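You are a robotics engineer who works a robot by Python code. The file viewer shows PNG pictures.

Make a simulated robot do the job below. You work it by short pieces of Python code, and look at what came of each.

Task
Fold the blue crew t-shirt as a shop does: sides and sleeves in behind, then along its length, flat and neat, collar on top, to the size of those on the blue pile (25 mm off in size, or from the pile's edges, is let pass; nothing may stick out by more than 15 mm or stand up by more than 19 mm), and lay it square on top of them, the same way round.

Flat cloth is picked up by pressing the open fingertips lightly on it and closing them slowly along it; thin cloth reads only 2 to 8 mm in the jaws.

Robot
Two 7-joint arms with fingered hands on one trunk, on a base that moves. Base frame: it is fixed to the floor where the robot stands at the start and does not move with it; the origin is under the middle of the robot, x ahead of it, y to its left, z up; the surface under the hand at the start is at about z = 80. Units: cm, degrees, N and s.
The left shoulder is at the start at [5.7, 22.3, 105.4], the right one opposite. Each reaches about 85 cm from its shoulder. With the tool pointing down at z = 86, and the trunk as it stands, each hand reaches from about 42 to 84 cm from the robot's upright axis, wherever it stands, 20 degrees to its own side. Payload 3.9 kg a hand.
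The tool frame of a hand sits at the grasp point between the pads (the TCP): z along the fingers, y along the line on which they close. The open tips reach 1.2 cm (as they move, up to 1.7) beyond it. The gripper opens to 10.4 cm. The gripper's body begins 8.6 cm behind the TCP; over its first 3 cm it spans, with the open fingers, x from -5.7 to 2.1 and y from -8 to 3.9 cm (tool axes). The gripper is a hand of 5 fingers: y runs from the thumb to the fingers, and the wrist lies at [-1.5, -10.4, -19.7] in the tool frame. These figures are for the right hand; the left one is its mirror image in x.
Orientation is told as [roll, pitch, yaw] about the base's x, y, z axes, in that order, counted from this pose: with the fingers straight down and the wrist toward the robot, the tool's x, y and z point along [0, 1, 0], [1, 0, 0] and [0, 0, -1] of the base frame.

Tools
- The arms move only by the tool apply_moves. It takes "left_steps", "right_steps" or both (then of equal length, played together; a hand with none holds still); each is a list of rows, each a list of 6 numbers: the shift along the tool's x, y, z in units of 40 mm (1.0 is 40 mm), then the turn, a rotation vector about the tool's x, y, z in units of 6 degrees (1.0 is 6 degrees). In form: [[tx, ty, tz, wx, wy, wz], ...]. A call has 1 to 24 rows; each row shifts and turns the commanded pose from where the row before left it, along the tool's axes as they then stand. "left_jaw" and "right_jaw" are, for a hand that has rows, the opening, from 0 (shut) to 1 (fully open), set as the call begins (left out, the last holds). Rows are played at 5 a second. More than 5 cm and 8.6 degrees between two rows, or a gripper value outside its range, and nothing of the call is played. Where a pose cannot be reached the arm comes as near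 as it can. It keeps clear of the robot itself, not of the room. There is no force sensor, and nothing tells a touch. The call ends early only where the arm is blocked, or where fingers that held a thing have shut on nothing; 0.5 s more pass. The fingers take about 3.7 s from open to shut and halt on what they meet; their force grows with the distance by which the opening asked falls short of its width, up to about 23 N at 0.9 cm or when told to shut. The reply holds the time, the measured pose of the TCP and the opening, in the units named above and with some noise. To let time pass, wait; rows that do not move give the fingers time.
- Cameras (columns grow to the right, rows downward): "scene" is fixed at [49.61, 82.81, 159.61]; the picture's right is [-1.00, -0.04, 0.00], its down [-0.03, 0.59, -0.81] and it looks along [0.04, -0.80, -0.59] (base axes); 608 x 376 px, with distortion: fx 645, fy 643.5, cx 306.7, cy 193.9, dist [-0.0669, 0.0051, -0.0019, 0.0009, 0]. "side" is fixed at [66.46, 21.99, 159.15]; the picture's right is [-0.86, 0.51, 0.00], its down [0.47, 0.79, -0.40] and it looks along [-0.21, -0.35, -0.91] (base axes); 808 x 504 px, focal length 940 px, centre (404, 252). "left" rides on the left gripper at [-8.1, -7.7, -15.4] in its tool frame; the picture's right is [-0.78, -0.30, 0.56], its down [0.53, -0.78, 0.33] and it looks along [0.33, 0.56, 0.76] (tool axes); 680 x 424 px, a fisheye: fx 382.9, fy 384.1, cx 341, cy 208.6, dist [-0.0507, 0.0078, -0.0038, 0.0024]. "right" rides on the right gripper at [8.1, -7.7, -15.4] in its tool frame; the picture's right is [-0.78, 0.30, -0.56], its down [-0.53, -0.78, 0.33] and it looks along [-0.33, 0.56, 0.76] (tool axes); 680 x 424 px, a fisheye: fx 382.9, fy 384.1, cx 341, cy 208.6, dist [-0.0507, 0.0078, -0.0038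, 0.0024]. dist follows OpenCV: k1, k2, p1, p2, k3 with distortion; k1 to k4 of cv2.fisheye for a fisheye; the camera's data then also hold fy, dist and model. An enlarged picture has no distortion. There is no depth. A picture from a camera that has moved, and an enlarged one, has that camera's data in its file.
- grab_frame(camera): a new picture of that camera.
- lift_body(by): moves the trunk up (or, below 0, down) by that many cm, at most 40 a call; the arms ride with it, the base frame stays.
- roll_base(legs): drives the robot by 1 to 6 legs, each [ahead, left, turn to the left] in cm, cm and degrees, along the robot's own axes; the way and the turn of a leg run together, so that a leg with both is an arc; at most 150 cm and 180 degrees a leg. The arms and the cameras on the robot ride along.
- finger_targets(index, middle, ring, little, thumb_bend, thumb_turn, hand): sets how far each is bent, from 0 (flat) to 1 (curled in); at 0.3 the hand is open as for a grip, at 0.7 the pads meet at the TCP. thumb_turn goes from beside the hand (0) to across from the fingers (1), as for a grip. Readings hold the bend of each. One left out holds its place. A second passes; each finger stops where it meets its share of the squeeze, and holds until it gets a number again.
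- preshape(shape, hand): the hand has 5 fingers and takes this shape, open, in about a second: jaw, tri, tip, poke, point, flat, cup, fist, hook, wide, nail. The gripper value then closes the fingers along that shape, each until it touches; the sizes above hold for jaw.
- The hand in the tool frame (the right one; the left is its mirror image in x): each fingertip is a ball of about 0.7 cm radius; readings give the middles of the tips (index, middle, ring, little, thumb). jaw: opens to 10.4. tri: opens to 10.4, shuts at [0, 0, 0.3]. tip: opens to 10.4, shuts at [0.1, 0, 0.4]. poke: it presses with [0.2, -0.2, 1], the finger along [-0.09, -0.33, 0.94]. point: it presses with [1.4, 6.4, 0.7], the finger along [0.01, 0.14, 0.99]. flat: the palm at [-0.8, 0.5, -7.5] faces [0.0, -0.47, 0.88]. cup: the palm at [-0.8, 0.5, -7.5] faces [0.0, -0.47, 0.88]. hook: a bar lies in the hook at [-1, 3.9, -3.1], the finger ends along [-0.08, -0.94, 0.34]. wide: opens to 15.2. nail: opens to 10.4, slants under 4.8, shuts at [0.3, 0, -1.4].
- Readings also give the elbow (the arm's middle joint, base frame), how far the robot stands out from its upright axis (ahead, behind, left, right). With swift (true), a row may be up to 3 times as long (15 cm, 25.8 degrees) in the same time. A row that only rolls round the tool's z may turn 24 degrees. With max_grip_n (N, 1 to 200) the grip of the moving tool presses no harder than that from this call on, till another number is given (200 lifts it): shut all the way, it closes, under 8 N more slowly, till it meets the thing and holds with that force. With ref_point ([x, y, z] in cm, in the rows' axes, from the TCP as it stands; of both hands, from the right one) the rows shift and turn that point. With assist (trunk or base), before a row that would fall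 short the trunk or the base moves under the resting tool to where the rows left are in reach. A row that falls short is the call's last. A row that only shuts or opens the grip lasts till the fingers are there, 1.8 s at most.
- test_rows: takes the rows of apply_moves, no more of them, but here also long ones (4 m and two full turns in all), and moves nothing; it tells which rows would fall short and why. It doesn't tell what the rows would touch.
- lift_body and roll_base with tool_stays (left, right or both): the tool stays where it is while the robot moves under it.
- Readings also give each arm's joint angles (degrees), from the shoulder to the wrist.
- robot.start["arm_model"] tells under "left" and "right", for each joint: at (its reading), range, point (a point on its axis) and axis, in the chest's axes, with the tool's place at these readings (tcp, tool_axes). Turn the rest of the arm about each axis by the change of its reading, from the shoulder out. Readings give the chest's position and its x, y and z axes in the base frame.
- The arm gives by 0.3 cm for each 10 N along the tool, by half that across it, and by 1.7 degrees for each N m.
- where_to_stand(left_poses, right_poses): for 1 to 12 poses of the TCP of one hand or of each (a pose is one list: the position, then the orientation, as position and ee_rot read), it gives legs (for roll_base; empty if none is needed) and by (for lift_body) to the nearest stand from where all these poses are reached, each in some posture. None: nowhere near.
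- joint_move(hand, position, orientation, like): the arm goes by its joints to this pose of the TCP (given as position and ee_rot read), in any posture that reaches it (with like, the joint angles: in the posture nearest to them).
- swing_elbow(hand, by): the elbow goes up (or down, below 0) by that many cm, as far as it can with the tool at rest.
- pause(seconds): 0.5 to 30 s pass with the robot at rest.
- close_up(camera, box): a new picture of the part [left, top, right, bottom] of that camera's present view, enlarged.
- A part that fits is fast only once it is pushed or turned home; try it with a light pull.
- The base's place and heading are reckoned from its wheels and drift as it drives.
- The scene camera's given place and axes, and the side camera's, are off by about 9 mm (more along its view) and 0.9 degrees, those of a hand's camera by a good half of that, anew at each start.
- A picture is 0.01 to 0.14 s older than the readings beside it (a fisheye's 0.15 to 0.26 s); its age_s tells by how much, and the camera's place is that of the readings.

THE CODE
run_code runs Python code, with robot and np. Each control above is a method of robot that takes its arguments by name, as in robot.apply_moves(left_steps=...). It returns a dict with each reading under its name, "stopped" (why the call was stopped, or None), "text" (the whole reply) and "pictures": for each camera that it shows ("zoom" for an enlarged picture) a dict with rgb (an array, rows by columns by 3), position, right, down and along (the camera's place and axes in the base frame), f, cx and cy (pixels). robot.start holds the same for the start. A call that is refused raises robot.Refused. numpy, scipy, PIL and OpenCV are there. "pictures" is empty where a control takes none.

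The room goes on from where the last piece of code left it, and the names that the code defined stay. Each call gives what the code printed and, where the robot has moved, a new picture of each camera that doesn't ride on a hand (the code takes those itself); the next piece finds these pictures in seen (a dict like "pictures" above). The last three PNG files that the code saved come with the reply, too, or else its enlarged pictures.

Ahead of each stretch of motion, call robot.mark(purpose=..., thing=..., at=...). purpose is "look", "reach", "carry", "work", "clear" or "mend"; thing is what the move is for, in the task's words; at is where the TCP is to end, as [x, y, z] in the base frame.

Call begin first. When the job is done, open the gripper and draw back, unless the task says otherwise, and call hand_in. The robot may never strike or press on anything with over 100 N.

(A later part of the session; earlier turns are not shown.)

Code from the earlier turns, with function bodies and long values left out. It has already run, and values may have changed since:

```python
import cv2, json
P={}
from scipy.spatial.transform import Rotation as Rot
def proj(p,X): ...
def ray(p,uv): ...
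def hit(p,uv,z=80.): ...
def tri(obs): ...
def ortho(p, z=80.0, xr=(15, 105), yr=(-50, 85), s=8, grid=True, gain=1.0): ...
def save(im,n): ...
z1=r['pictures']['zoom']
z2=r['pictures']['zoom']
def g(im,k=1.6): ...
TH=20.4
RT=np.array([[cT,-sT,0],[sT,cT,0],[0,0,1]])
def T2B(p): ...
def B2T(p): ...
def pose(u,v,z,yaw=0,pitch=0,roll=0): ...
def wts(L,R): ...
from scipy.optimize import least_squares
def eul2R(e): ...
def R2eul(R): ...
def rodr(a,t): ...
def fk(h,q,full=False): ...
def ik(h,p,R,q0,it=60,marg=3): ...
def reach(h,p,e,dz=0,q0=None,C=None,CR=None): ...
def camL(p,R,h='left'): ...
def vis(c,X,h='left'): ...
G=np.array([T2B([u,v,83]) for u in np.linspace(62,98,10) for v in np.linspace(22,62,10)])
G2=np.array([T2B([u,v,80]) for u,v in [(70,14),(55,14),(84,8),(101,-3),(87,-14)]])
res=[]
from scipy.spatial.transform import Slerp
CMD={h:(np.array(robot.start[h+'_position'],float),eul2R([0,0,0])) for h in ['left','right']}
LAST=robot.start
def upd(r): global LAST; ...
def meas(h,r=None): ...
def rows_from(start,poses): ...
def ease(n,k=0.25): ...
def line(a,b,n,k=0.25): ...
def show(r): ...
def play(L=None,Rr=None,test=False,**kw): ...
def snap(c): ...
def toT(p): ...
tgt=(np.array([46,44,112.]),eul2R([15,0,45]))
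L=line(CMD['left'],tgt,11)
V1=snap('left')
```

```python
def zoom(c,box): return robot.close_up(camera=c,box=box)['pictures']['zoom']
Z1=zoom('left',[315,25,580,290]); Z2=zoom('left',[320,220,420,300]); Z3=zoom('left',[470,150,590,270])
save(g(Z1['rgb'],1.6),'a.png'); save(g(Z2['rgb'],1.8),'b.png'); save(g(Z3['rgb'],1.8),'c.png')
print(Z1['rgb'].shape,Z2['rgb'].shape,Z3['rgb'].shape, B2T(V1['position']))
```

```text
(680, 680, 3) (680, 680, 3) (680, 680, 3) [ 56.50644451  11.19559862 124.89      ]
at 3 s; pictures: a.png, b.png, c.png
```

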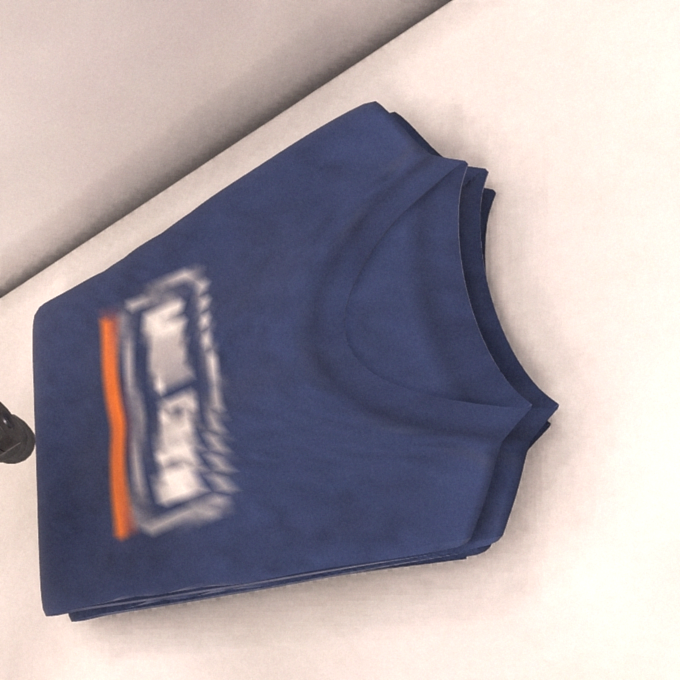

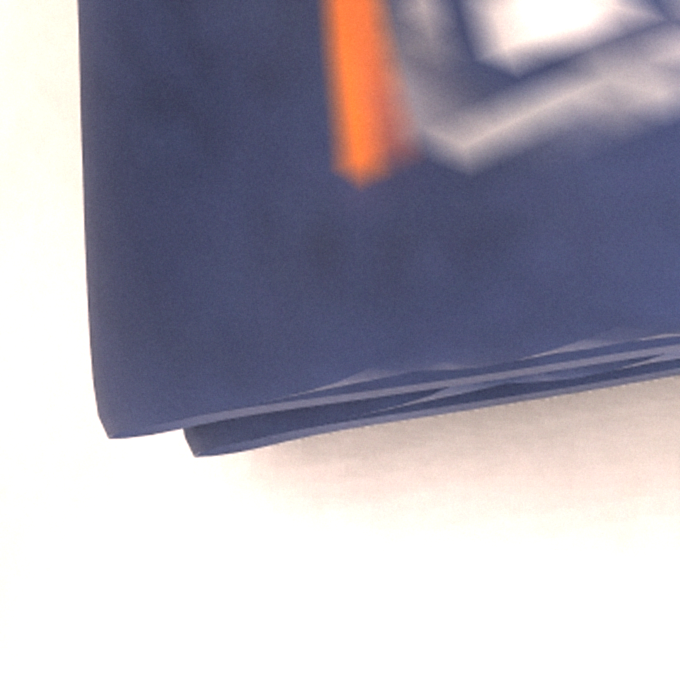

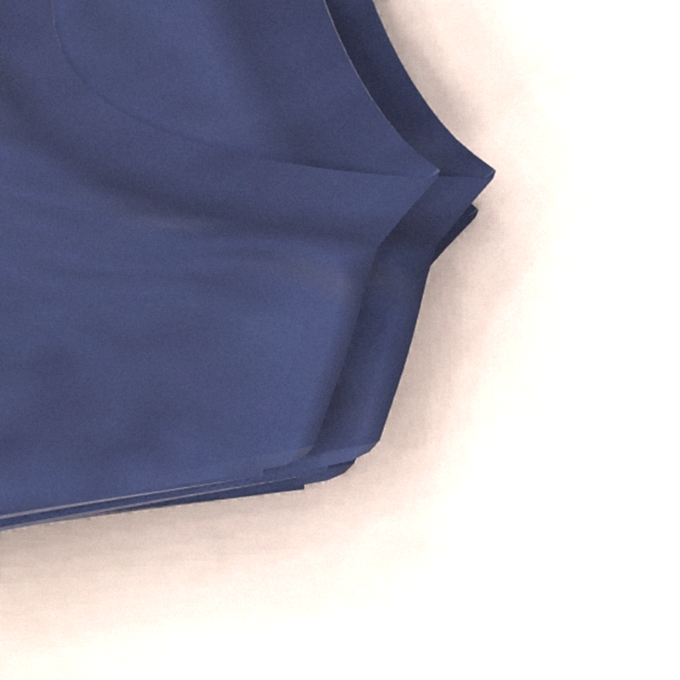

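```python
np.set_printoptions(suppress=True,precision=2,linewidth=160)
for z in [82,83,84,85,86]:
    a=hit(toT(z2),[(468,238),(107,679)],z); b=hit(toT(Z1),[(46,614),(250,578),(465,543)],z)
    n=hit(toT(Z1),[(467,163),(532,405)],z)
    print(z,a[:,:2].ravel(),'|',b[:,:2].ravel(),'neck',np.linalg.norm(n[0]-n[1]).round(2))
n=hit(toT(V1),[(1214/2,349/2),(1255/2,620/2)],80.3); print('flat neck',n,np.linalg.norm(n[0]-n[1]))
n=hit(toT(z1),[(157,187)],80.3); print('flat neck first view',n)
for z in [83,84,85]:
    print(z); print(hit(toT(Z1),[(46,614),(35,312),(373,101),(467,163),(532,405),(470,538),(200,215)],z)[:,:2].T)
print('bottom',hit(toT(Z1),[(73,621),(466,559),(551,424),(496,193)],80.5)[:,:2].T)
o=[ortho(toT(p),z=80.3,xr=(18,106),yr=(-62,22),s=12,gain=1.6) for p in [snap('side'),V1,P['left'],P['scene']]]
save(o[0],'a.png'); save(o[1],'b.png'); save(o[2],'c.png')
```

```text
82 [65.82 27.15 65.83 52.88] | [64.02 58.82 64.32 38.58 64.37 25.16] neck 15.42
83 [65.08 26.33 65.08 51.37] | [63.84 57.71 64.14 37.94 64.18 24.83] neck 15.06
84 [64.33 25.5  64.34 49.87] | [63.67 56.6  63.96 37.3  64.   24.5 ] neck 14.7
85 [63.58 24.68 63.59 48.36] | [63.49 55.48 63.77 36.66 63.82 24.18] neck 14.34
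86 [62.83 23.85 62.84 46.85] | [63.32 54.37 63.59 36.03 63.63 23.85] neck 13.98
flat neck [[69.54 14.36 80.3 ]
 [54.11 14.22 80.3 ]] 15.43779158911867
flat neck first view [[69.3 14.1 80.3]]
83
[[63.84 92.26 93.15 85.63 70.58 64.4  92.27]
 [57.71 58.43 25.48 21.09 20.54 24.55 39.2 ]]
84
[[63.67 91.41 92.27 84.94 70.25 64.21 91.41]
 [56.6  57.31 25.13 20.85 20.31 24.23 38.54]]
85
[[63.49 90.55 91.4  84.24 69.91 64.02 90.56]
 [55.48 56.18 24.79 20.61 20.09 23.91 37.87]]
bottom [[63.35 63.76 70.14 84.58]
 [57.09 25.74 20.44 20.56]]
at 3 s; pictures: a.png, b.png, c.png
```

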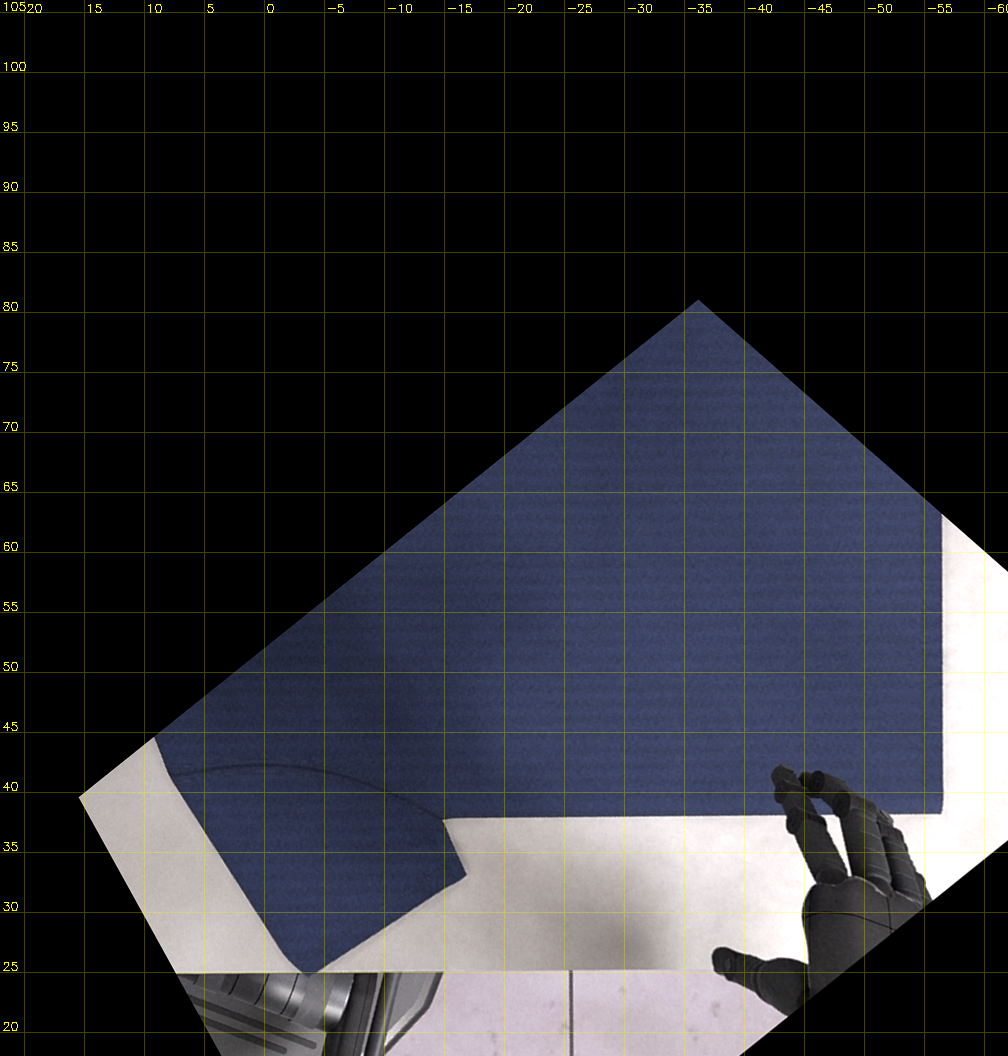

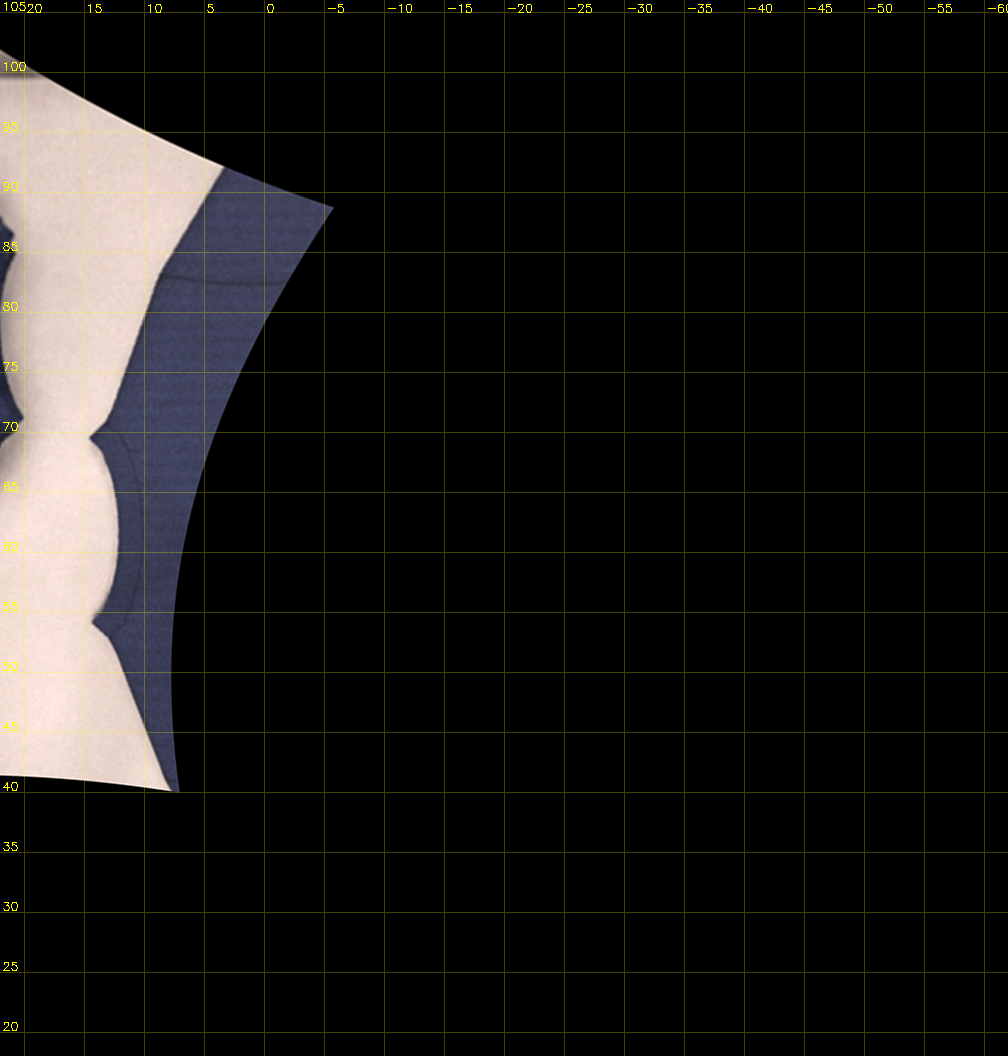

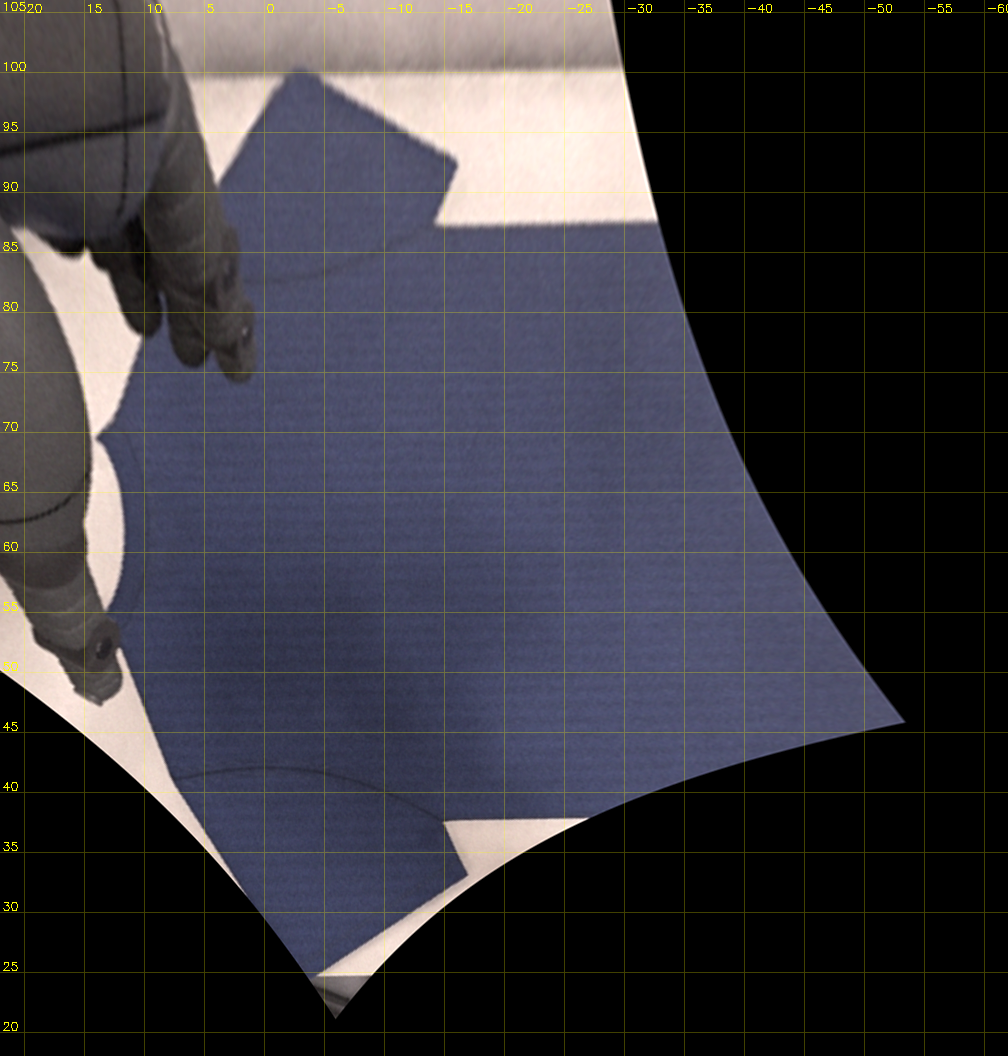

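```python
def wt(L,R):
    r=wts(L,R)
    if r['legs'] is None: print('None'); return
    x=y=th=0
    for a,b,c in r['legs']:
        x+=a*np.cos(th)-b*np.sin(th); y+=a*np.sin(th)+b*np.cos(th); th+=np.radians(c)
    print(r['legs'],r['by'],'-> T',B2T([x,y,0])[:2],np.degrees(th)-TH)
wt([pose(30,-8,81),pose(48,-8,98),pose(67,-8,82)],[pose(41,-53,81),pose(57,-53,82)])
for u in [84,88,91,94]:
    wt([pose(u,-8,81),pose(58,-8,82)],[pose(85,-53,81),pose(68,-53,82)])
wt([pose(67,55,86),pose(67,24,86)],[pose(89,55,86),pose(89,24,86)])
wt([pose(67,55,86,45),pose(67,24,86,45)],[pose(89,55,86,45),pose(89,24,86,45)])
D=snap('side')
for uv in [(783,93),(640,205),(800,118),(665,215)]:
    d=ray(D,uv)[0]
    print(uv,[ (D['position']+d*(y-D['position'][1])/d[1]).round(1).tolist() for y in [0,-5,-10]])
Zs=zoom('side',[590,0,808,330]); save(g(Zs['rgb'],1.8),'a.png')
print(hit(toT(V1),[(520/2,295/2),(520/2,500/2),(525/2,840/2)],80))
```

```text
[[7.5, -7.5, 0.0]] 10.0 -> T [ 4.42 -9.64] -20.4
[[30.0, -15.0, 0.0], [0.0, 0.0, 15.0]] 10.0 -> T [ 22.89 -24.52] -5.4
[[30.0, -15.0, 0.0], [0.0, 0.0, 15.0]] 10.0 -> T [ 22.89 -24.52] -5.4
[[30.0, -15.0, 0.0], [0.0, 0.0, 15.0]] 10.0 -> T [ 22.89 -24.52] -5.4
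[[30.0, -15.0, 0.0], [0.0, 0.0, 15.0]] 10.0 -> T [ 22.89 -24.52] -5.4
None
None
(783, 93) [[15.7, 0.0, 91.2], [4.1, -5.0, 75.8], [-7.4, -10.0, 60.4]]
(640, 205) [[28.5, 0.0, 83.0], [19.8, -5.0, 65.7], [11.2, -10.0, 48.4]]
(800, 118) [[9.1, 0.0, 81.9], [-3.9, -5.0, 64.3], [-17.0, -10.0, 46.7]]
(665, 215) [[23.3, 0.0, 75.6], [13.5, -5.0, 56.6], [3.6, -10.0, 37.6]]
[[99.76 89.63 80.  ]
 [72.69 87.43 80.  ]
 [32.22 87.54 80.  ]]
at 3 s; pictures: scene, side, a.png
```

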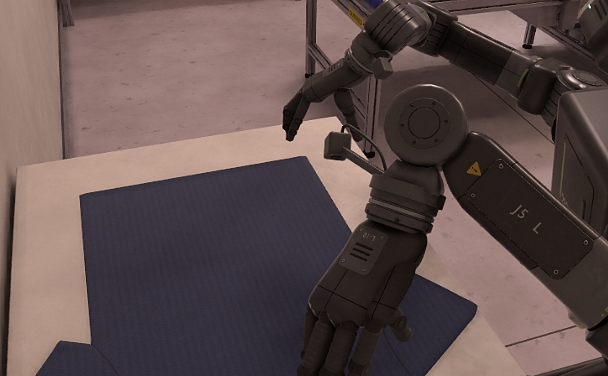

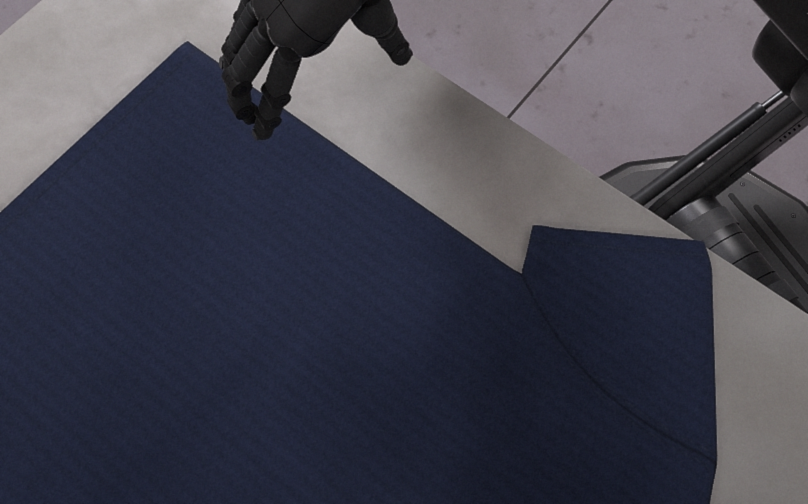

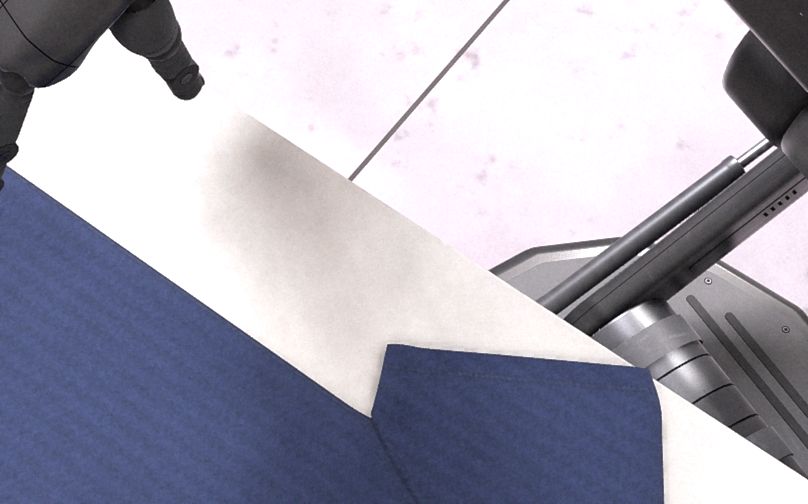

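```python
def resync():
    for h in ['left','right']: CMD[h]=meas(h)
def leg_to(u,v,hd):
    x,y,th=LAST['robot x, y, heading']; d=T2B([u,v,0])[:2]-[x,y]; dth=hd+TH-th
    a=np.radians(th+dth/2); s=np.sinc(np.radians(dth/2)/np.pi)
    return [float((d[0]*np.cos(a)+d[1]*np.sin(a))/s),float((-d[0]*np.sin(a)+d[1]*np.cos(a))/s),float(dth)]
lg=leg_to(-4,-29,0); print(lg)
robot.mark(purpose='reach',thing='near sleeve and hem of the blue crew t-shirt',at=[float(a) for a in T2B([31,-8,81.5])])
r=robot.roll_base(legs=[lg]); upd(r); resync(); show(r)
r=robot.lift_body(by=13,tool_stays='both'); upd(r); resync(); show(r); print(r['text'])
```

```text
[1.2186902887871216, -29.499473179033142, 20.4]
t 5.7 stopped None
left T [ 41.63  15.12 112.14] rotT [15.2  0.3 45.4] open 10.38 err [0. 0. 0.] q [147.3, 59.0, -105.6, 94.8, 73.7, -115.6, 59.2]
right T [ 47.   -43.15 101.27] rotT [-0.   0.2  0.5] open 10.38 err [0. 0. 0.] q [109.1, 41.8, -71.9, 112.0, -108.7, 96.7, -114.2]
base [6.09, -28.45, 20.8] chest [8.11, -27.96, 106.04] 9.4
t 8.3 stopped None
left T [ 41.66  15.17 112.04] rotT [15.2  0.4 45.4] open 10.38 err [0. 0. 0.] q [128.7, 61.8, -115.7, 101.7, 68.7, -100.2, 71.4]
right T [ 47.07 -43.1  101.16] rotT [-0.1  0.3  0.5] open 10.38 err [0. 0. 0.] q [89.3, 42.8, -83.8, 110.5, -124.0, 80.9, -111.2]
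base [6.09, -28.45, 20.8] chest [4.42, -29.29, 119.27] 1.6
time_s: 8.3
left_position: [33.76, 28.74, 112.04]
left_ee_rot: [15.2, 0.4, 65.8]
left_opening: 10.38
left_shape: jaw
left_bend: [0.3, 0.3, 0.3, 0.3, 0.3, 0.97]
left_fingertips: [[-0.62, 5.75, 0.32], [1.08, 5.89, 0.37], [2.78, 5.94, 0.03], [4.42, 5.7, -1.96], [-0.03, -5.91, 0.26]]
left_joint angles: [128.7, 61.8, -115.7, 101.7, 68.7, -100.2, 71.4]
left_elbow: [3.3, 24.1, 128.8]
right_position: [59.14, -23.99, 101.16]
right_ee_rot: [-0.1, 0.3, 20.9]
right_opening: 10.38
right_shape: jaw
right_bend: [0.3, 0.3, 0.3, 0.3, 0.3, 0.97]
right_fingertips: [[0.58, 5.8, 0.3], [-1.1, 5.93, 0.37], [-2.85, 5.86, -0.05], [-4.29, 5.62, -1.93], [-0.01, -5.9, 0.24]]
right_joint angles: [89.3, 42.8, -83.8, 110.5, -124.0, 80.9, -111.2]
right_elbow: [47.1, -59.3, 118.4]
trunk travel left (down, up): [-30.8, 8.3]
robot x, y, heading: [6.09, -28.45, 20.8]
stands out: [59.0, 36.0, 58.0, 50.0]
chest position: [4.42, -29.29, 119.27]
chest axes: [[0.9343, 0.3555, -0.0284], [-0.3556, 0.9346, -0.0008], [0.0263, 0.0109, 0.9996]]
at 8 s; pictures: scene, side
```

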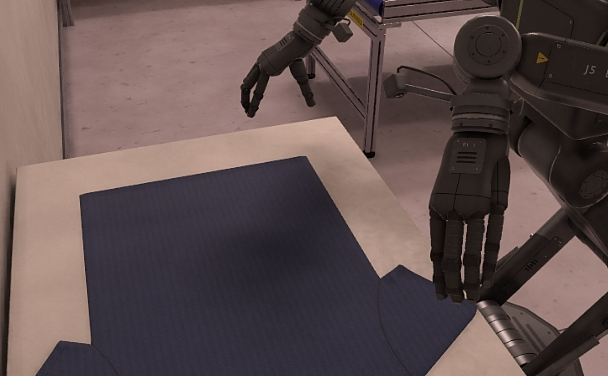

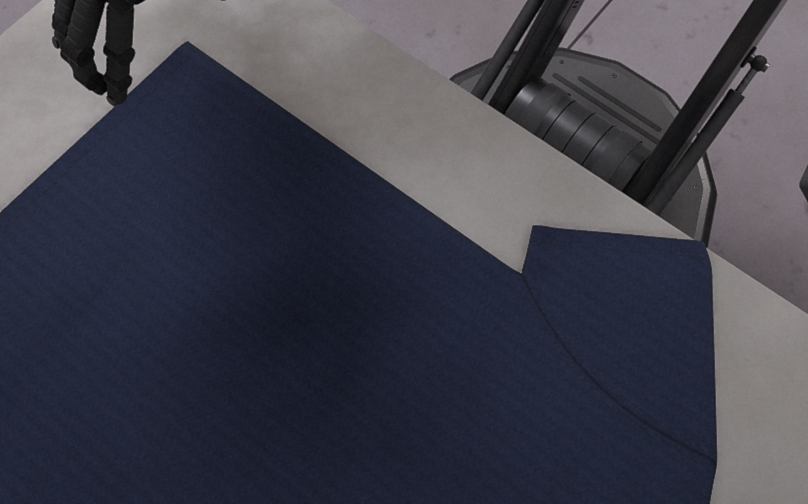

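```python
Za=zoom('scene',[460,170,608,376]); Zb=zoom('side',[440,0,808,250])
A_L=snap('left'); A_R=snap('right')
save(g(Za['rgb'],2.5),'a.png'); save(g(Zb['rgb'],2.2),'b.png')
save(np.hstack([ortho(toT(p),z=80.3,xr=(18,106),yr=(-75,62),s=6,gain=1.5) for p in [A_L,A_R]]),'c.png')
print(Za['rgb'].shape,Zb['rgb'].shape)
```

```text
(378, 608, 3) (504, 808, 3)
at 8 s; pictures: a.png, b.png, c.png
```

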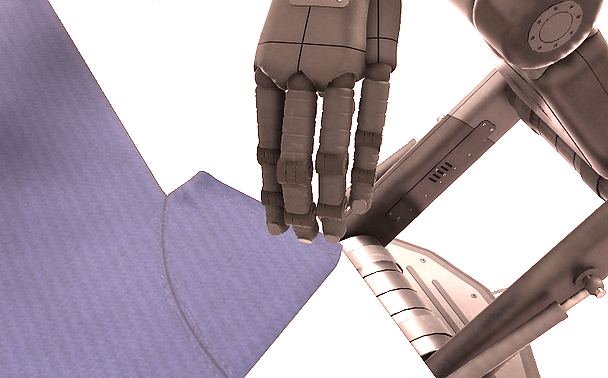

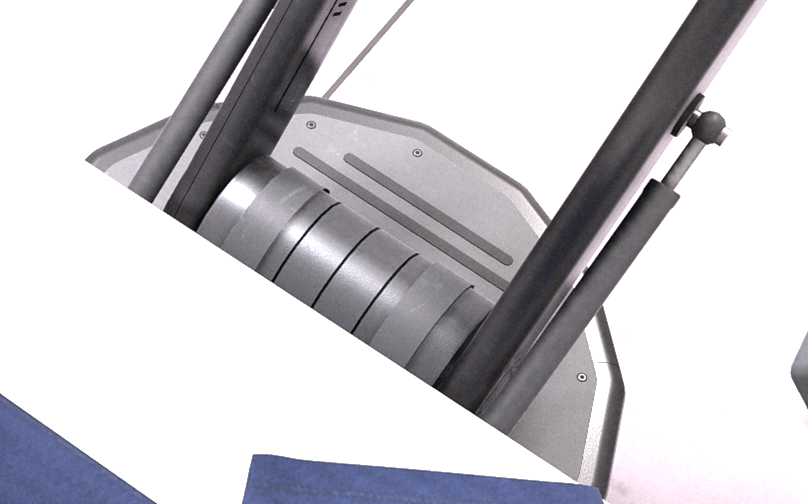

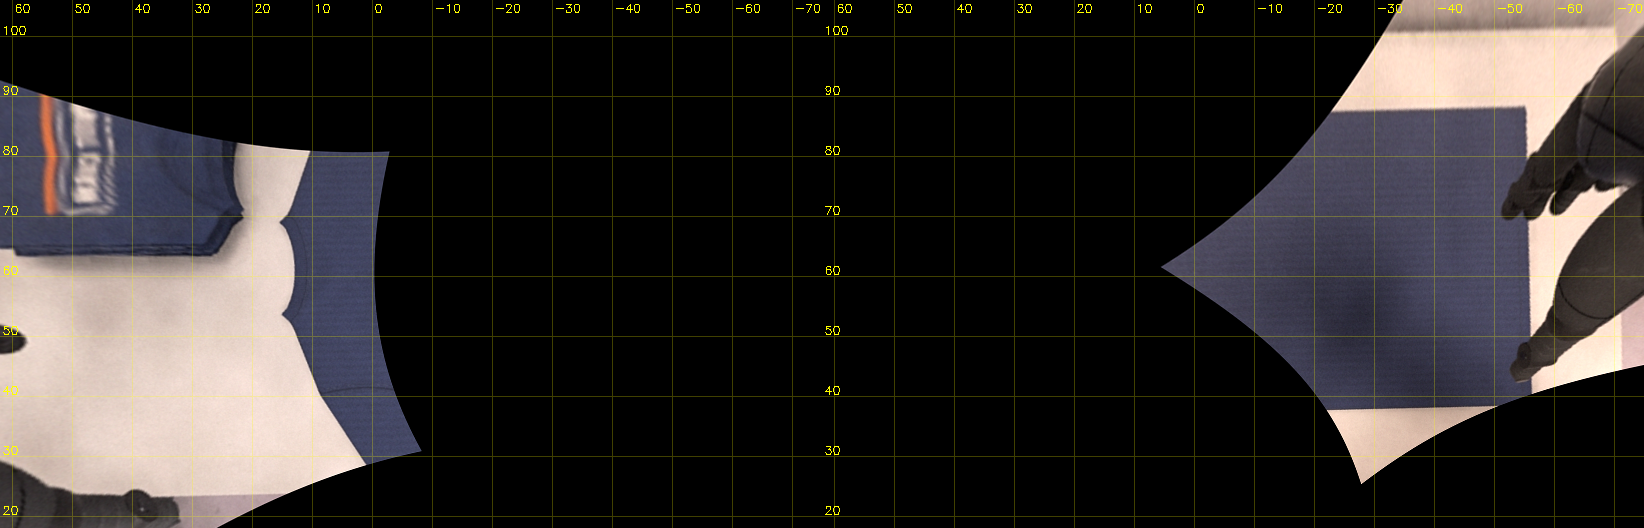

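```python
X,e=tri([(Za,(594,287)),(Zb,(708,128))]); print('ball',B2T(X),e)
for uv in [(440,388),(560,215),(690,10)]:
    d=ray(toT(Zb),uv)[0]; o=B2T(Zb['position']); print('left strut front edge',o+d*((-29+13)-o[1])/d[1])
for uv in [(340,203),(378,228),(418,254),(312,305)]:
    d=ray(toT(Zb),uv)[0]; o=B2T(Zb['position']); print('knee',o+d*((-29)-o[1])/d[1])
from scipy.ndimage import map_coordinates, gaussian_filter1d
ED={'hem':((38.2,-56.5),(87.8,-56.4)),'sn':((38.2,-56.5),(37.7,-15)),'sf':((87.8,-56.4),(87.2,-14.2)),
'un':((37.7,-15),(33.1,-16.8)),'cn':((33.1,-16.8),(26,-5.5)),'tn':((27,-1.6),(41.2,7.8)),'hn':((41.2,7.8),(52.8,12.6)),
'uf':((87.2,-14.2),(92.4,-16)),'cf':((92.4,-16),(99,-5)),'tf':((98,-1),(83.2,8.5)),'hf':((83.2,8.5),(71,13))}
def edgepts(p,a,b,z=80.3,w=2.0,step=1.0):
    a=np.array(a,float); b=np.array(b,float); Ln=np.linalg.norm(b-a); t=(b-a)/Ln; n=np.array([-t[1],t[0]]); out=[]
    im=p['rgb'].astype(float); H,W=im.shape[:2]; s=np.arange(-w,w,0.05)
    for l in np.arange(1.2,Ln-1.0,step):
        XY=a+t*l+s[:,None]*n; uv=proj(p,np.c_[XY,np.full(len(s),z)])
        if (uv<2).any() or (uv[:,0]>W-3).any() or (uv[:,1]>H-3).any(): continue
        c=np.stack([map_coordinates(im[...,k],[uv[:,1],uv[:,0]],order=1) for k in range(3)],1)
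        A,B=c[:8].mean(0),c[-8:].mean(0)
        if A[0]>B[0]: A,B=B,A; c=c[::-1]; uv=uv[::-1]
        if not(A[2]>A[0]*1.15 and B[0]>85 and B[0]>=B[2]*0.98): continue
        f=(c[:,0]-A[0])/(B[0]-A[0]); i=np.where((f[:-1]<0.45)&(f[1:]>=0.45))[0]
        if len(i)!=1 or f.min()<-0.2: continue
        i=i[0]; k=(0.45-f[i])/(f[i+1]-f[i]); out.append(uv[i]*(1-k)+uv[i+1]*k)
    return np.array(out).reshape(-1,2)
VIEWS=[('scene',-1,toT(snap('scene'))),('side',-1,toT(snap('side'))),('left',0,toT(P['left'])),('right',0,toT(P['right'])),('left',0,toT(V1)),('left',1,toT(A_L)),('right',1,toT(A_R))]
OBS=[]
for i,(c,st,p) in enumerate(VIEWS):
    for k,(a,b) in ED.items():
        uv=edgepts(p,a,b)
        if len(uv)>=2: OBS.append((i,k,uv,ray(p,uv)))
    print(c,st,[(o[1],len(o[2])) for o in OBS if o[0]==i])
```

```text
ball [-22.43 -12.48  48.23] [0.05, 0.05]
left strut front edge [  5.62 -16.    46.65]
left strut front edge [ -5.56 -16.    54.2 ]
left strut front edge [-13.85 -16.    66.76]
knee [ -0.94 -29.    48.63]
knee [-10.53 -29.    33.62]
knee [-23.68 -29.    13.09]
knee [ -1.54 -29.    33.9 ]
scene -1 [('sn', 3), ('sf', 10), ('un', 3), ('tn', 12), ('uf', 4), ('cf', 3)]
side -1 [('hem', 18), ('sn', 40), ('un', 3), ('cn', 12), ('tn', 15), ('hn', 2)]
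left 0 [('sn', 7), ('sf', 17), ('un', 3), ('cn', 4), ('hn', 7), ('uf', 4), ('cf', 11), ('tf', 7), ('hf', 6)]
right 0 [('hem', 14), ('sn', 22), ('sf', 24), ('un', 3), ('cn', 3)]
left 0 [('hn', 6), ('tf', 9), ('hf', 11)]
left 1 [('tn', 12), ('hn', 11), ('hf', 8)]
right 1 [('hem', 22), ('sn', 21), ('sf', 30)]
at 8 s; pictures: none, as the robot has not moved
```

```python
CN=['scene','side','left','right']; EK=list(ED)
def corr(p,e,off=None):
    A=np.array([p['right'],p['down'],p['along']]).T
    A2=A@Rot.from_rotvec(np.radians(e[3:])).as_matrix(); o=p['position']+A@e[:3]
    if off is not None:
        Rz=Rot.from_euler('z',off[2],degrees=True).as_matrix(); c0=np.array([60,-20,0.])
        o=Rz@(o-c0)+c0+[off[0],off[1],0]; A2=Rz@A2
    q=dict(p); q['position']=o; q['right'],q['down'],q['along']=A2.T
    return q,A2@np.linalg.inv(A)
def unpack(x): return x[:24].reshape(4,6),x[24:27],x[27],x[28:].reshape(-1,2)
def res(x):
    E,off,z,LP=unpack(x); out=[]
    cs=[corr(p,E[CN.index(c)],off if st==1 else None) for c,st,p in VIEWS]
    for i,k,uv,d in OBS:
        q,M=cs[i]; dd=d@M.T; X=q['position']+dd*((z-q['position'][2])/dd[:,2])[:,None]
        a,b=np.array(ED[k],float); Ln=np.linalg.norm(b-a); t=(b-a)/Ln; n=np.array([-t[1],t[0]])
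        l=(X[:,:2]-a)@t/Ln; o=LP[EK.index(k)]
        out.append(((X[:,:2]-a)@n-(o[0]*(1-l)+o[1]*l))/0.15)
    sg=np.array([[.55,.55,.9,.55,.55,.55]]*2+[[.3,.3,.45,.3,.3,.3]]*2)
    out+= [(E/sg).ravel(),off/[1.5,1.5,1.5],[(z-80.3)/0.5],LP.ravel()/3]
    return np.concatenate(out)
x0=np.zeros(28+2*len(EK)); x0[27]=80.3
sol=least_squares(res,x0,loss='soft_l1'); E,OFF,z0,LP=unpack(sol.x)
print(E,OFF,z0,np.sqrt(np.mean(res(sol.x)**2)))
cov=np.linalg.inv(sol.jac.T@sol.jac); print('sd z',np.sqrt(cov[27,27]),np.sqrt(np.diag(cov)[24:27]))
LN={}
for k,o in zip(EK,LP):
    a,b=np.array(ED[k],float); t=(b-a)/np.linalg.norm(b-a); n=np.array([-t[1],t[0]]); LN[k]=(a+n*o[0],b+n*o[1])
def isect(k1,k2):
    a,b=LN[k1]; c,d=LN[k2]; s=np.linalg.solve(np.array([b-a,c-d]).T,c-a); return a+(b-a)*s[0]
for k1,k2 in [('hem','sn'),('hem','sf'),('sn','un'),('sf','uf'),('un','cn'),('uf','cf'),('cn','tn'),('cf','tf'),('tn','hn'),('tf','hf')]: print(k1,k2,isect(k1,k2))
def W(p,c,off=None):
    return corr(toT(p),E[CN.index(c)],off)[0]
print('neck',hit(W(V1,'left'),[(1214/2,349/2),(1255/2,620/2)],z0))
for z in [84,84.5]: print(hit(W(Z1,'left'),[(46,614),(35,312),(373,101),(467,163),(532,405),(470,538)],z)[:,:2].T)
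```

```text
[[-0.13 -0.11  0.08  0.03  0.07 -0.69]
 [-0.07 -0.12  0.3   0.15  0.18 -0.44]
 [ 0.02 -0.06 -0.29 -0.3   0.18  0.12]
 [-0.18 -0.06 -0.24 -0.34 -0.33 -0.04]] [ 0.12 -0.81 -0.47] 80.0251772080421 0.40382919142101803
sd z 0.36179498869641746 [0.12 0.13 0.16]
hem sn [ 37.92 -56.75]
hem sf [ 87.58 -56.  ]
sn un [ 37.28 -15.  ]
sf uf [ 87.06 -14.11]
un cn [ 32.58 -17.1 ]
uf cf [ 92.14 -16.37]
cn tn [23.44 -3.26]
cf tf [100.63  -2.21]
tn hn [40.47  7.77]
tf hf [83.2   8.44]
neck [[69.36 14.08 80.03]
 [53.79 13.92 80.03]]
[[63.33 90.95 91.94 84.66 70.   63.95]
 [56.33 56.91 24.86 20.58 20.03 23.95]]
[[63.24 90.53 91.51 84.31 69.83 63.86]
 [55.77 56.35 24.69 20.46 19.92 23.8 ]]
at 8 s; pictures: none, as the robot has not moved
```

```python
C0T=np.array([60,-20,0.])
def RzD(a): return Rot.from_euler('z',a,degrees=True).as_matrix()
def W2B(p): return T2B(RzD(-OFF[2])@(np.array(p,float)-C0T-[OFF[0],OFF[1],0])+C0T)
def B2W(p): return RzD(OFF[2])@(B2T(p)-C0T)+C0T+[OFF[0],OFF[1],0]
def PW(u,v,z,yaw=0,pitch=0,roll=0): return (W2B([u,v,z]),RT@RzD(-OFF[2])@eul2R([roll,pitch,yaw]))
def show(r):
    print('t',r['time_s'],'stopped',r['stopped'])
    for h in ['left','right']:
        p,R=meas(h,r)
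        print(h,'W',np.round(B2W(p),2),'rot',np.round(R2eul(RzD(OFF[2])@RT.T@R),1),'open',r[h+'_opening'],'err',np.round(B2T(p-CMD[h][0]),2),'q',r[h+'_joint angles'])
    x,y,th=r['robot x, y, heading']
    print('base W',B2W([x,y,0])[:2],round(th-TH+OFF[2],1),'chest',B2W(r['chest position']),np.round(np.degrees(np.arcsin(-r['chest axes'][0][2])),1))
def tips(h,r=None):
    r=r or LAST; p,R=meas(h,r)
    return np.array([B2W(p+R@np.array(t)) for t in r[h+'_fingertips']])
def chk(h,poses,q0=None,C=None,CR=None,verbose=True):
    C=np.array(LAST['chest position']) if C is None else C; CR=np.array(LAST['chest axes']).T if CR is None else CR
    q=np.array(LAST[h+'_joint angles'] if q0 is None else q0); es=[]
    for p,R in poses:
        q,e=ik(h,CR.T@(p-C),CR.T@R,q); es.append(round(e,1))
    if verbose: print(h,es,q.round(0))
    return max(es),q
chk('left',line(CMD['left'],PW(28.2,-4.8,85),8)+[PW(28.2,-4.8,81.5),PW(35,-4.8,94),PW(48,-4.8,99),PW(60,-4.8,94),PW(66,-4.8,82),PW(70,-4.8,82),PW(73,-4.8,84)])
chk('right',line(CMD['right'],PW(40.7,-54.5,85),8)+[PW(40.7,-54.5,81.5),PW(48,-54.5,88),PW(55,-54.5,82),PW(61,-54.5,82)])
L=line(CMD['left'],PW(28.2,-4.8,85),8)+[PW(28.2,-4.8,81.5),PW(35,-4.8,94),PW(48,-4.8,99),PW(60,-4.8,94),PW(66,-4.8,82),PW(70,-4.8,82),PW(73,-4.8,84)]
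Rr=line(CMD['right'],PW(40.7,-54.5,85),8)+[PW(40.7,-54.5,81.5),PW(43,-54.5,86),PW(48,-54.5,88),PW(53,-54.5,86),PW(55,-54.5,82),PW(59,-54.5,82),PW(62,-54.5,84)]
r=play(L,Rr,test=True)
```

```text
left [np.float64(0.0), np.float64(0.0), np.float64(0.0), np.float64(0.0), np.float64(0.0), np.float64(0.0), np.float64(0.1), np.float64(0.0), np.float64(0.0), np.float64(0.0), np.float64(0.0), np.float64(0.0), np.float64(0.0), np.float64(1.0), np.float64(4.1)] [  79.   13. -108.   20.   99.  -32.   12.]
right [np.float64(0.0), np.float64(0.0), np.float64(0.0), np.float64(0.0), np.float64(0.0), np.float64(0.0), np.float64(0.0), np.float64(0.0), np.float64(0.0), np.float64(0.0), np.float64(0.0), np.float64(0.0)] [  75.   35.  -93.   63. -123.   43. -135.]
left hand would fall short: row 14, 15 (row 14: the arm is stretched; short by 1.0 cm and 0.0 degrees; the last pose is in reach with the trunk moved by -20.0 cm; with assist the robot looks for a place from which the rows are in reach)
left fingertips at the last pose, as now bent (base frame): [[75.1, 23.3, 83.8], [74.6, 24.9, 83.7], [74.1, 26.5, 84.1], [73.3, 27.8, 86.0], [64.0, 19.7, 83.9]]
right fingertips at the last pose, as now bent (base frame): [[82.1, -26.1, 84.0], [82.8, -27.6, 83.9], [83.4, -29.2, 84.3], [83.7, -30.7, 86.2], [71.4, -30.8, 84.0]]
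at 8 s; pictures: scene, side
```

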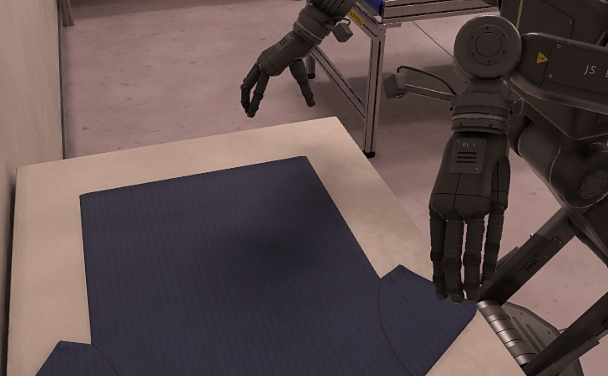

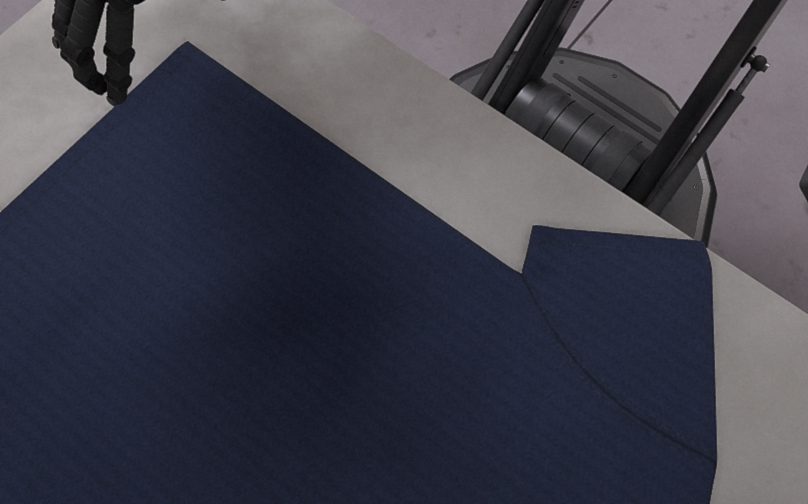

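```python
def mark(purpose,thing,p): robot.mark(purpose=purpose,thing=thing,at=[float(round(a,1)) for a in p])
gl=PW(28.2,-4.8,84); gr=PW(40.7,-54.4,84)
mark('reach','near sleeve and near hem corner of the blue crew t-shirt',gl[0])
r=play(line(CMD['left'],gl,14),line(CMD['right'],gr,14),left_jaw=0.32,right_jaw=0.32)
for h in ['left','right']: print(r[h+'_fingertips'],r[h+'_bend']); print(tips(h))
B_L=snap('left'); B_R=snap('right')
def over(p,c,pts,k=2,gain=1.7,off='cur'):
    q=W(p,c,OFF if c in('left','right') else None); im=cv2.resize(g(p['rgb'],gain),None,fx=k,fy=k,interpolation=cv2.INTER_CUBIC)
    for uv in proj(q,np.array(pts)): cv2.circle(im,(int((uv[0]+.5)*k),int((uv[1]+.5)*k)),3,(255,0,0),-1)
    return im
KP=[(37.9,-56.75,80),(37.3,-15,80),(32.6,-17.1,80),(23.45,-3.3,80),(40.5,7.8,80),(53.8,13.9,80)]
save(over(B_L,'left',KP+list(tips('left'))),'a.png'); save(over(B_R,'right',KP+list(tips('right'))),'b.png')
```

```text
t 12.3 stopped None
left W [28.23 -4.7  83.99] rot [-0.  -0.1 -0.1] open 3.38 err [ 0.03  0.1  -0.01] q [82.4, 70.6, -121.9, 139.7, 14.5, -64.7, 94.0]
right W [ 40.56 -54.41  84.08] rot [0.  0.2 0. ] open 3.35 err [-0.14 -0.01  0.08] q [68.3, 62.1, -92.7, 117.6, -147.4, 59.3, -106.7]
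base W [ -4.16 -29.08] -0.1 chest [ -6.17 -29.35 119.37] 1.5
[[-0.56, 2.32, 0.37], [1.07, 2.38, 0.44], [2.65, 2.51, -0.03], [4.26, 2.63, -1.18], [-0.04, -2.54, 0.34]] [0.57, 0.57, 0.57, 0.57, 0.56, 1.0]
[[30.55 -5.26 83.62]
 [30.61 -3.63 83.55]
 [30.75 -2.05 84.02]
 [30.87 -0.44 85.17]
 [25.69 -4.73 83.65]]
[[0.56, 2.28, 0.35], [-1.1, 2.42, 0.36], [-2.67, 2.39, 0.0], [-4.21, 2.67, -1.21], [0.01, -2.46, 0.3]] [0.57, 0.57, 0.57, 0.57, 0.57, 1.0]
[[ 42.84 -53.85  83.72]
 [ 42.98 -55.51  83.71]
 [ 42.95 -57.08  84.07]
 [ 43.24 -58.62  85.28]
 [ 38.1  -54.4   83.79]]
at 12 s; pictures: scene, side, a.png, b.png
```

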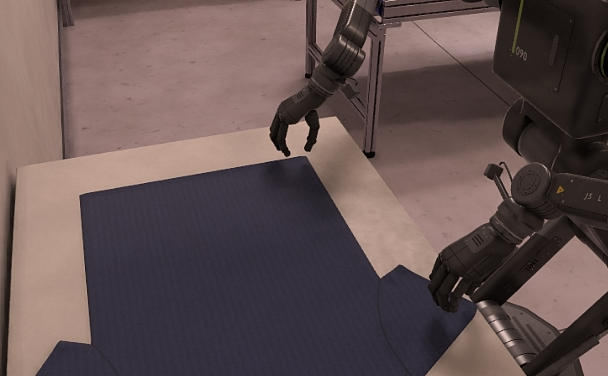

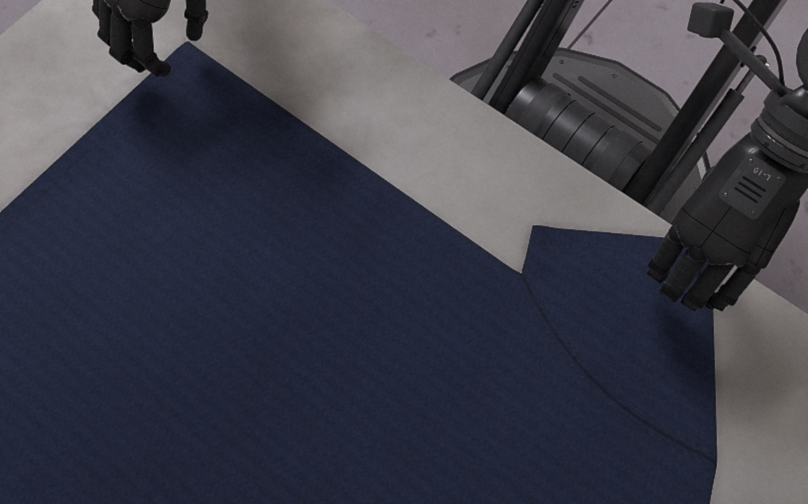

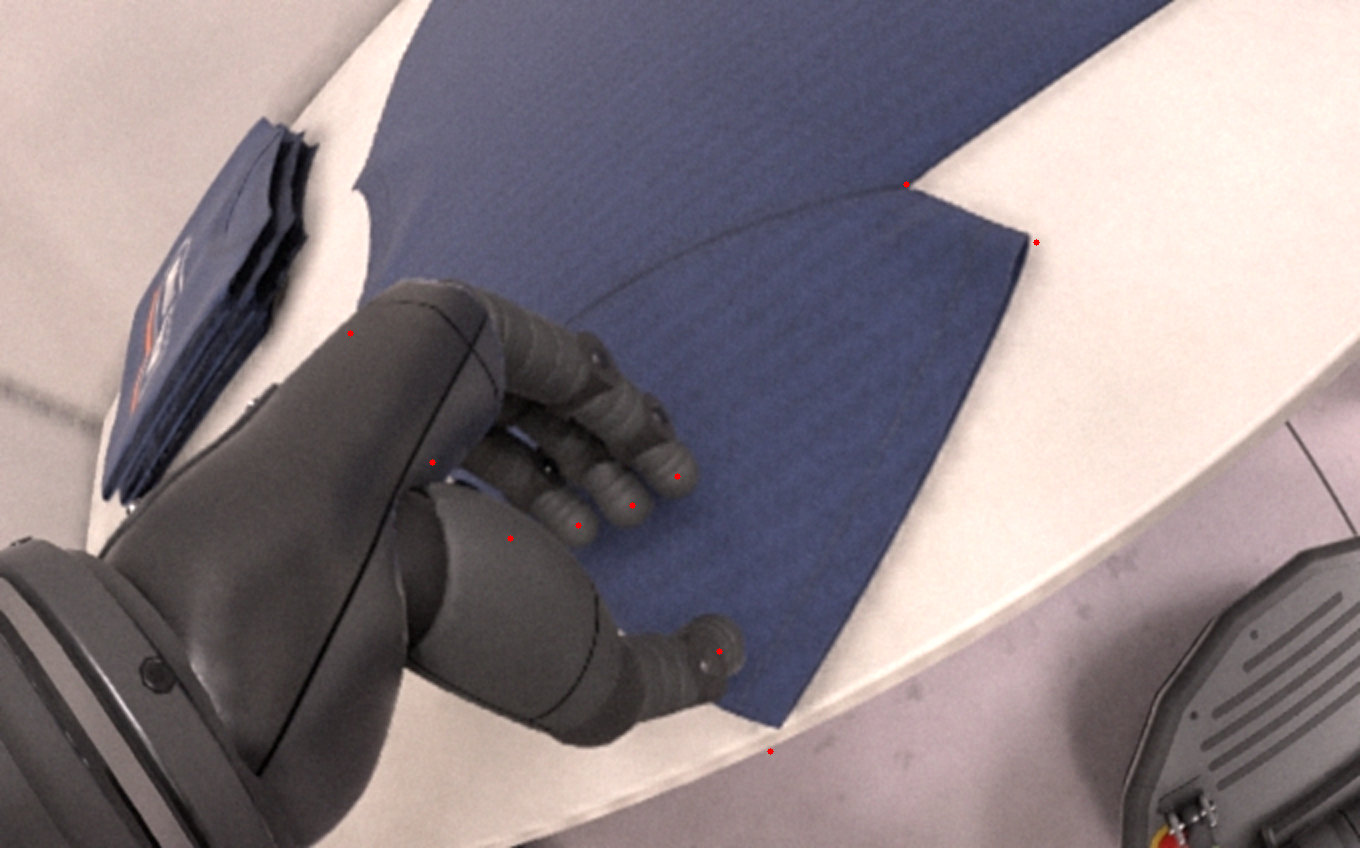

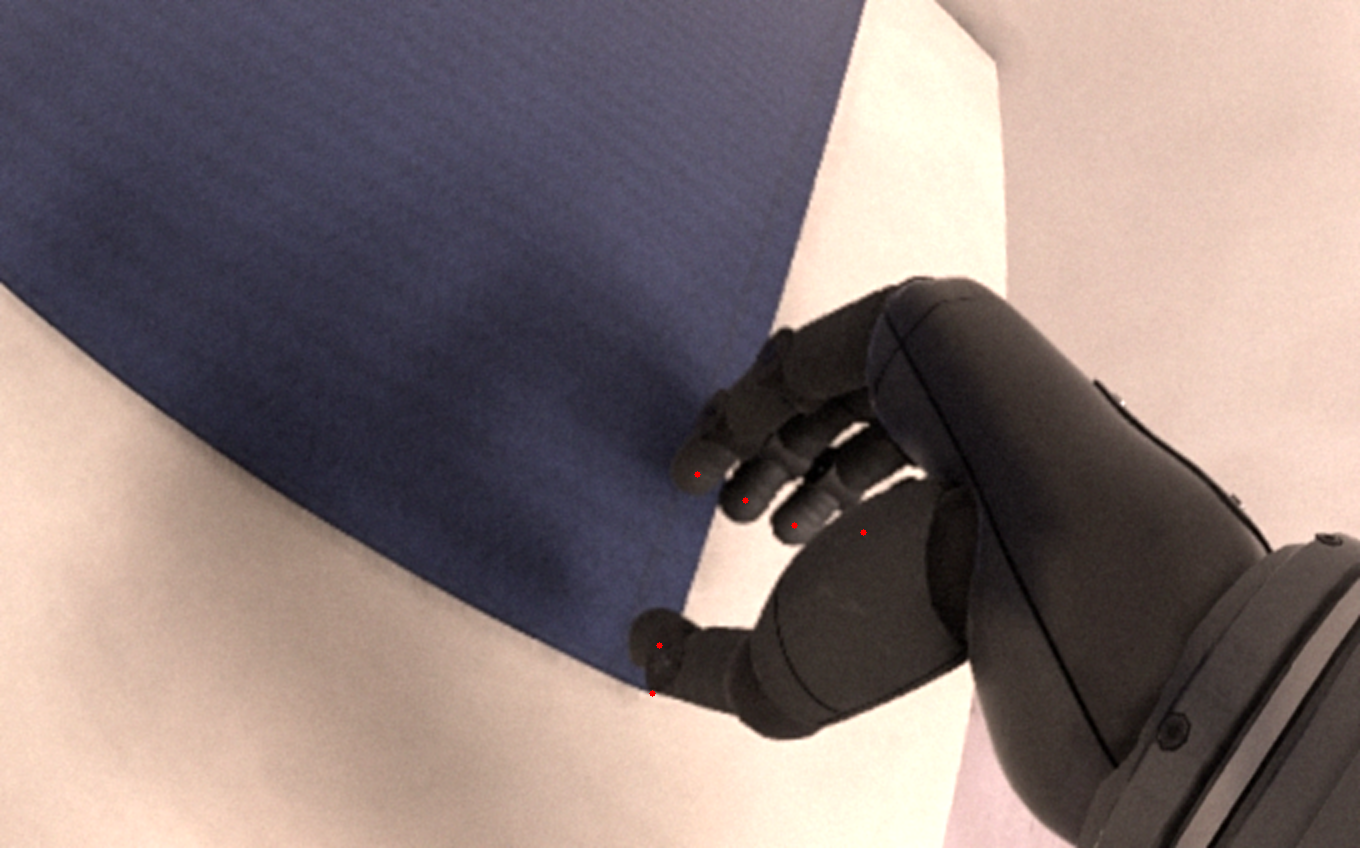

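```python
ED['hem']=((38.0,-56.2),(87.6,-55.8))
for c,p in [('left',B_L),('right',B_R)]:
    VIEWS.append((c,1,toT(p))); i=len(VIEWS)-1
    for k,(a,b) in ED.items():
        uv=edgepts(VIEWS[i][2],a,b,z=80)
        if len(uv)>=2: OBS.append((i,k,uv,ray(VIEWS[i][2],uv)))
    print(c,[(o[1],len(o[2])) for o in OBS if o[0]==i])
sol2=least_squares(res,sol.x,loss='soft_l1'); E2,OFF2,z02,LP2=unpack(sol2.x); print(E2,OFF2,z02,np.sqrt(np.mean(res(sol2.x)**2)))
cov=np.linalg.inv(sol2.jac.T@sol2.jac); print('sd z',np.sqrt(cov[27,27]))
Zl=zoom('left',[330,80,560,390]); Zr=zoom('right',[270,190,450,370]); Zs=zoom('scene',[255,110,335,175])
save(g(Zl['rgb'],1.6),'a.png'); save(g(Zr['rgb'],2),'b.png'); save(g(Zs['rgb'],2),'c.png')
```

```text
left [('sn', 8), ('un', 3), ('cn', 12), ('hf', 4)]
right [('hem', 9), ('sn', 19)]
[[-0.23 -0.14 -0.45 -0.   -0.02 -0.73]
 [-0.14 -0.05  0.02  0.15  0.03 -0.45]
 [ 0.22 -0.04 -0.23 -0.2   0.04 -0.03]
 [-0.02 -0.14 -0.1  -0.36 -0.3  -0.11]] [ 0.07 -0.95 -0.5 ] 79.71793903375215 0.40120898813753814
sd z 0.26015430074527385
at 12 s; pictures: a.png, b.png, c.png
```

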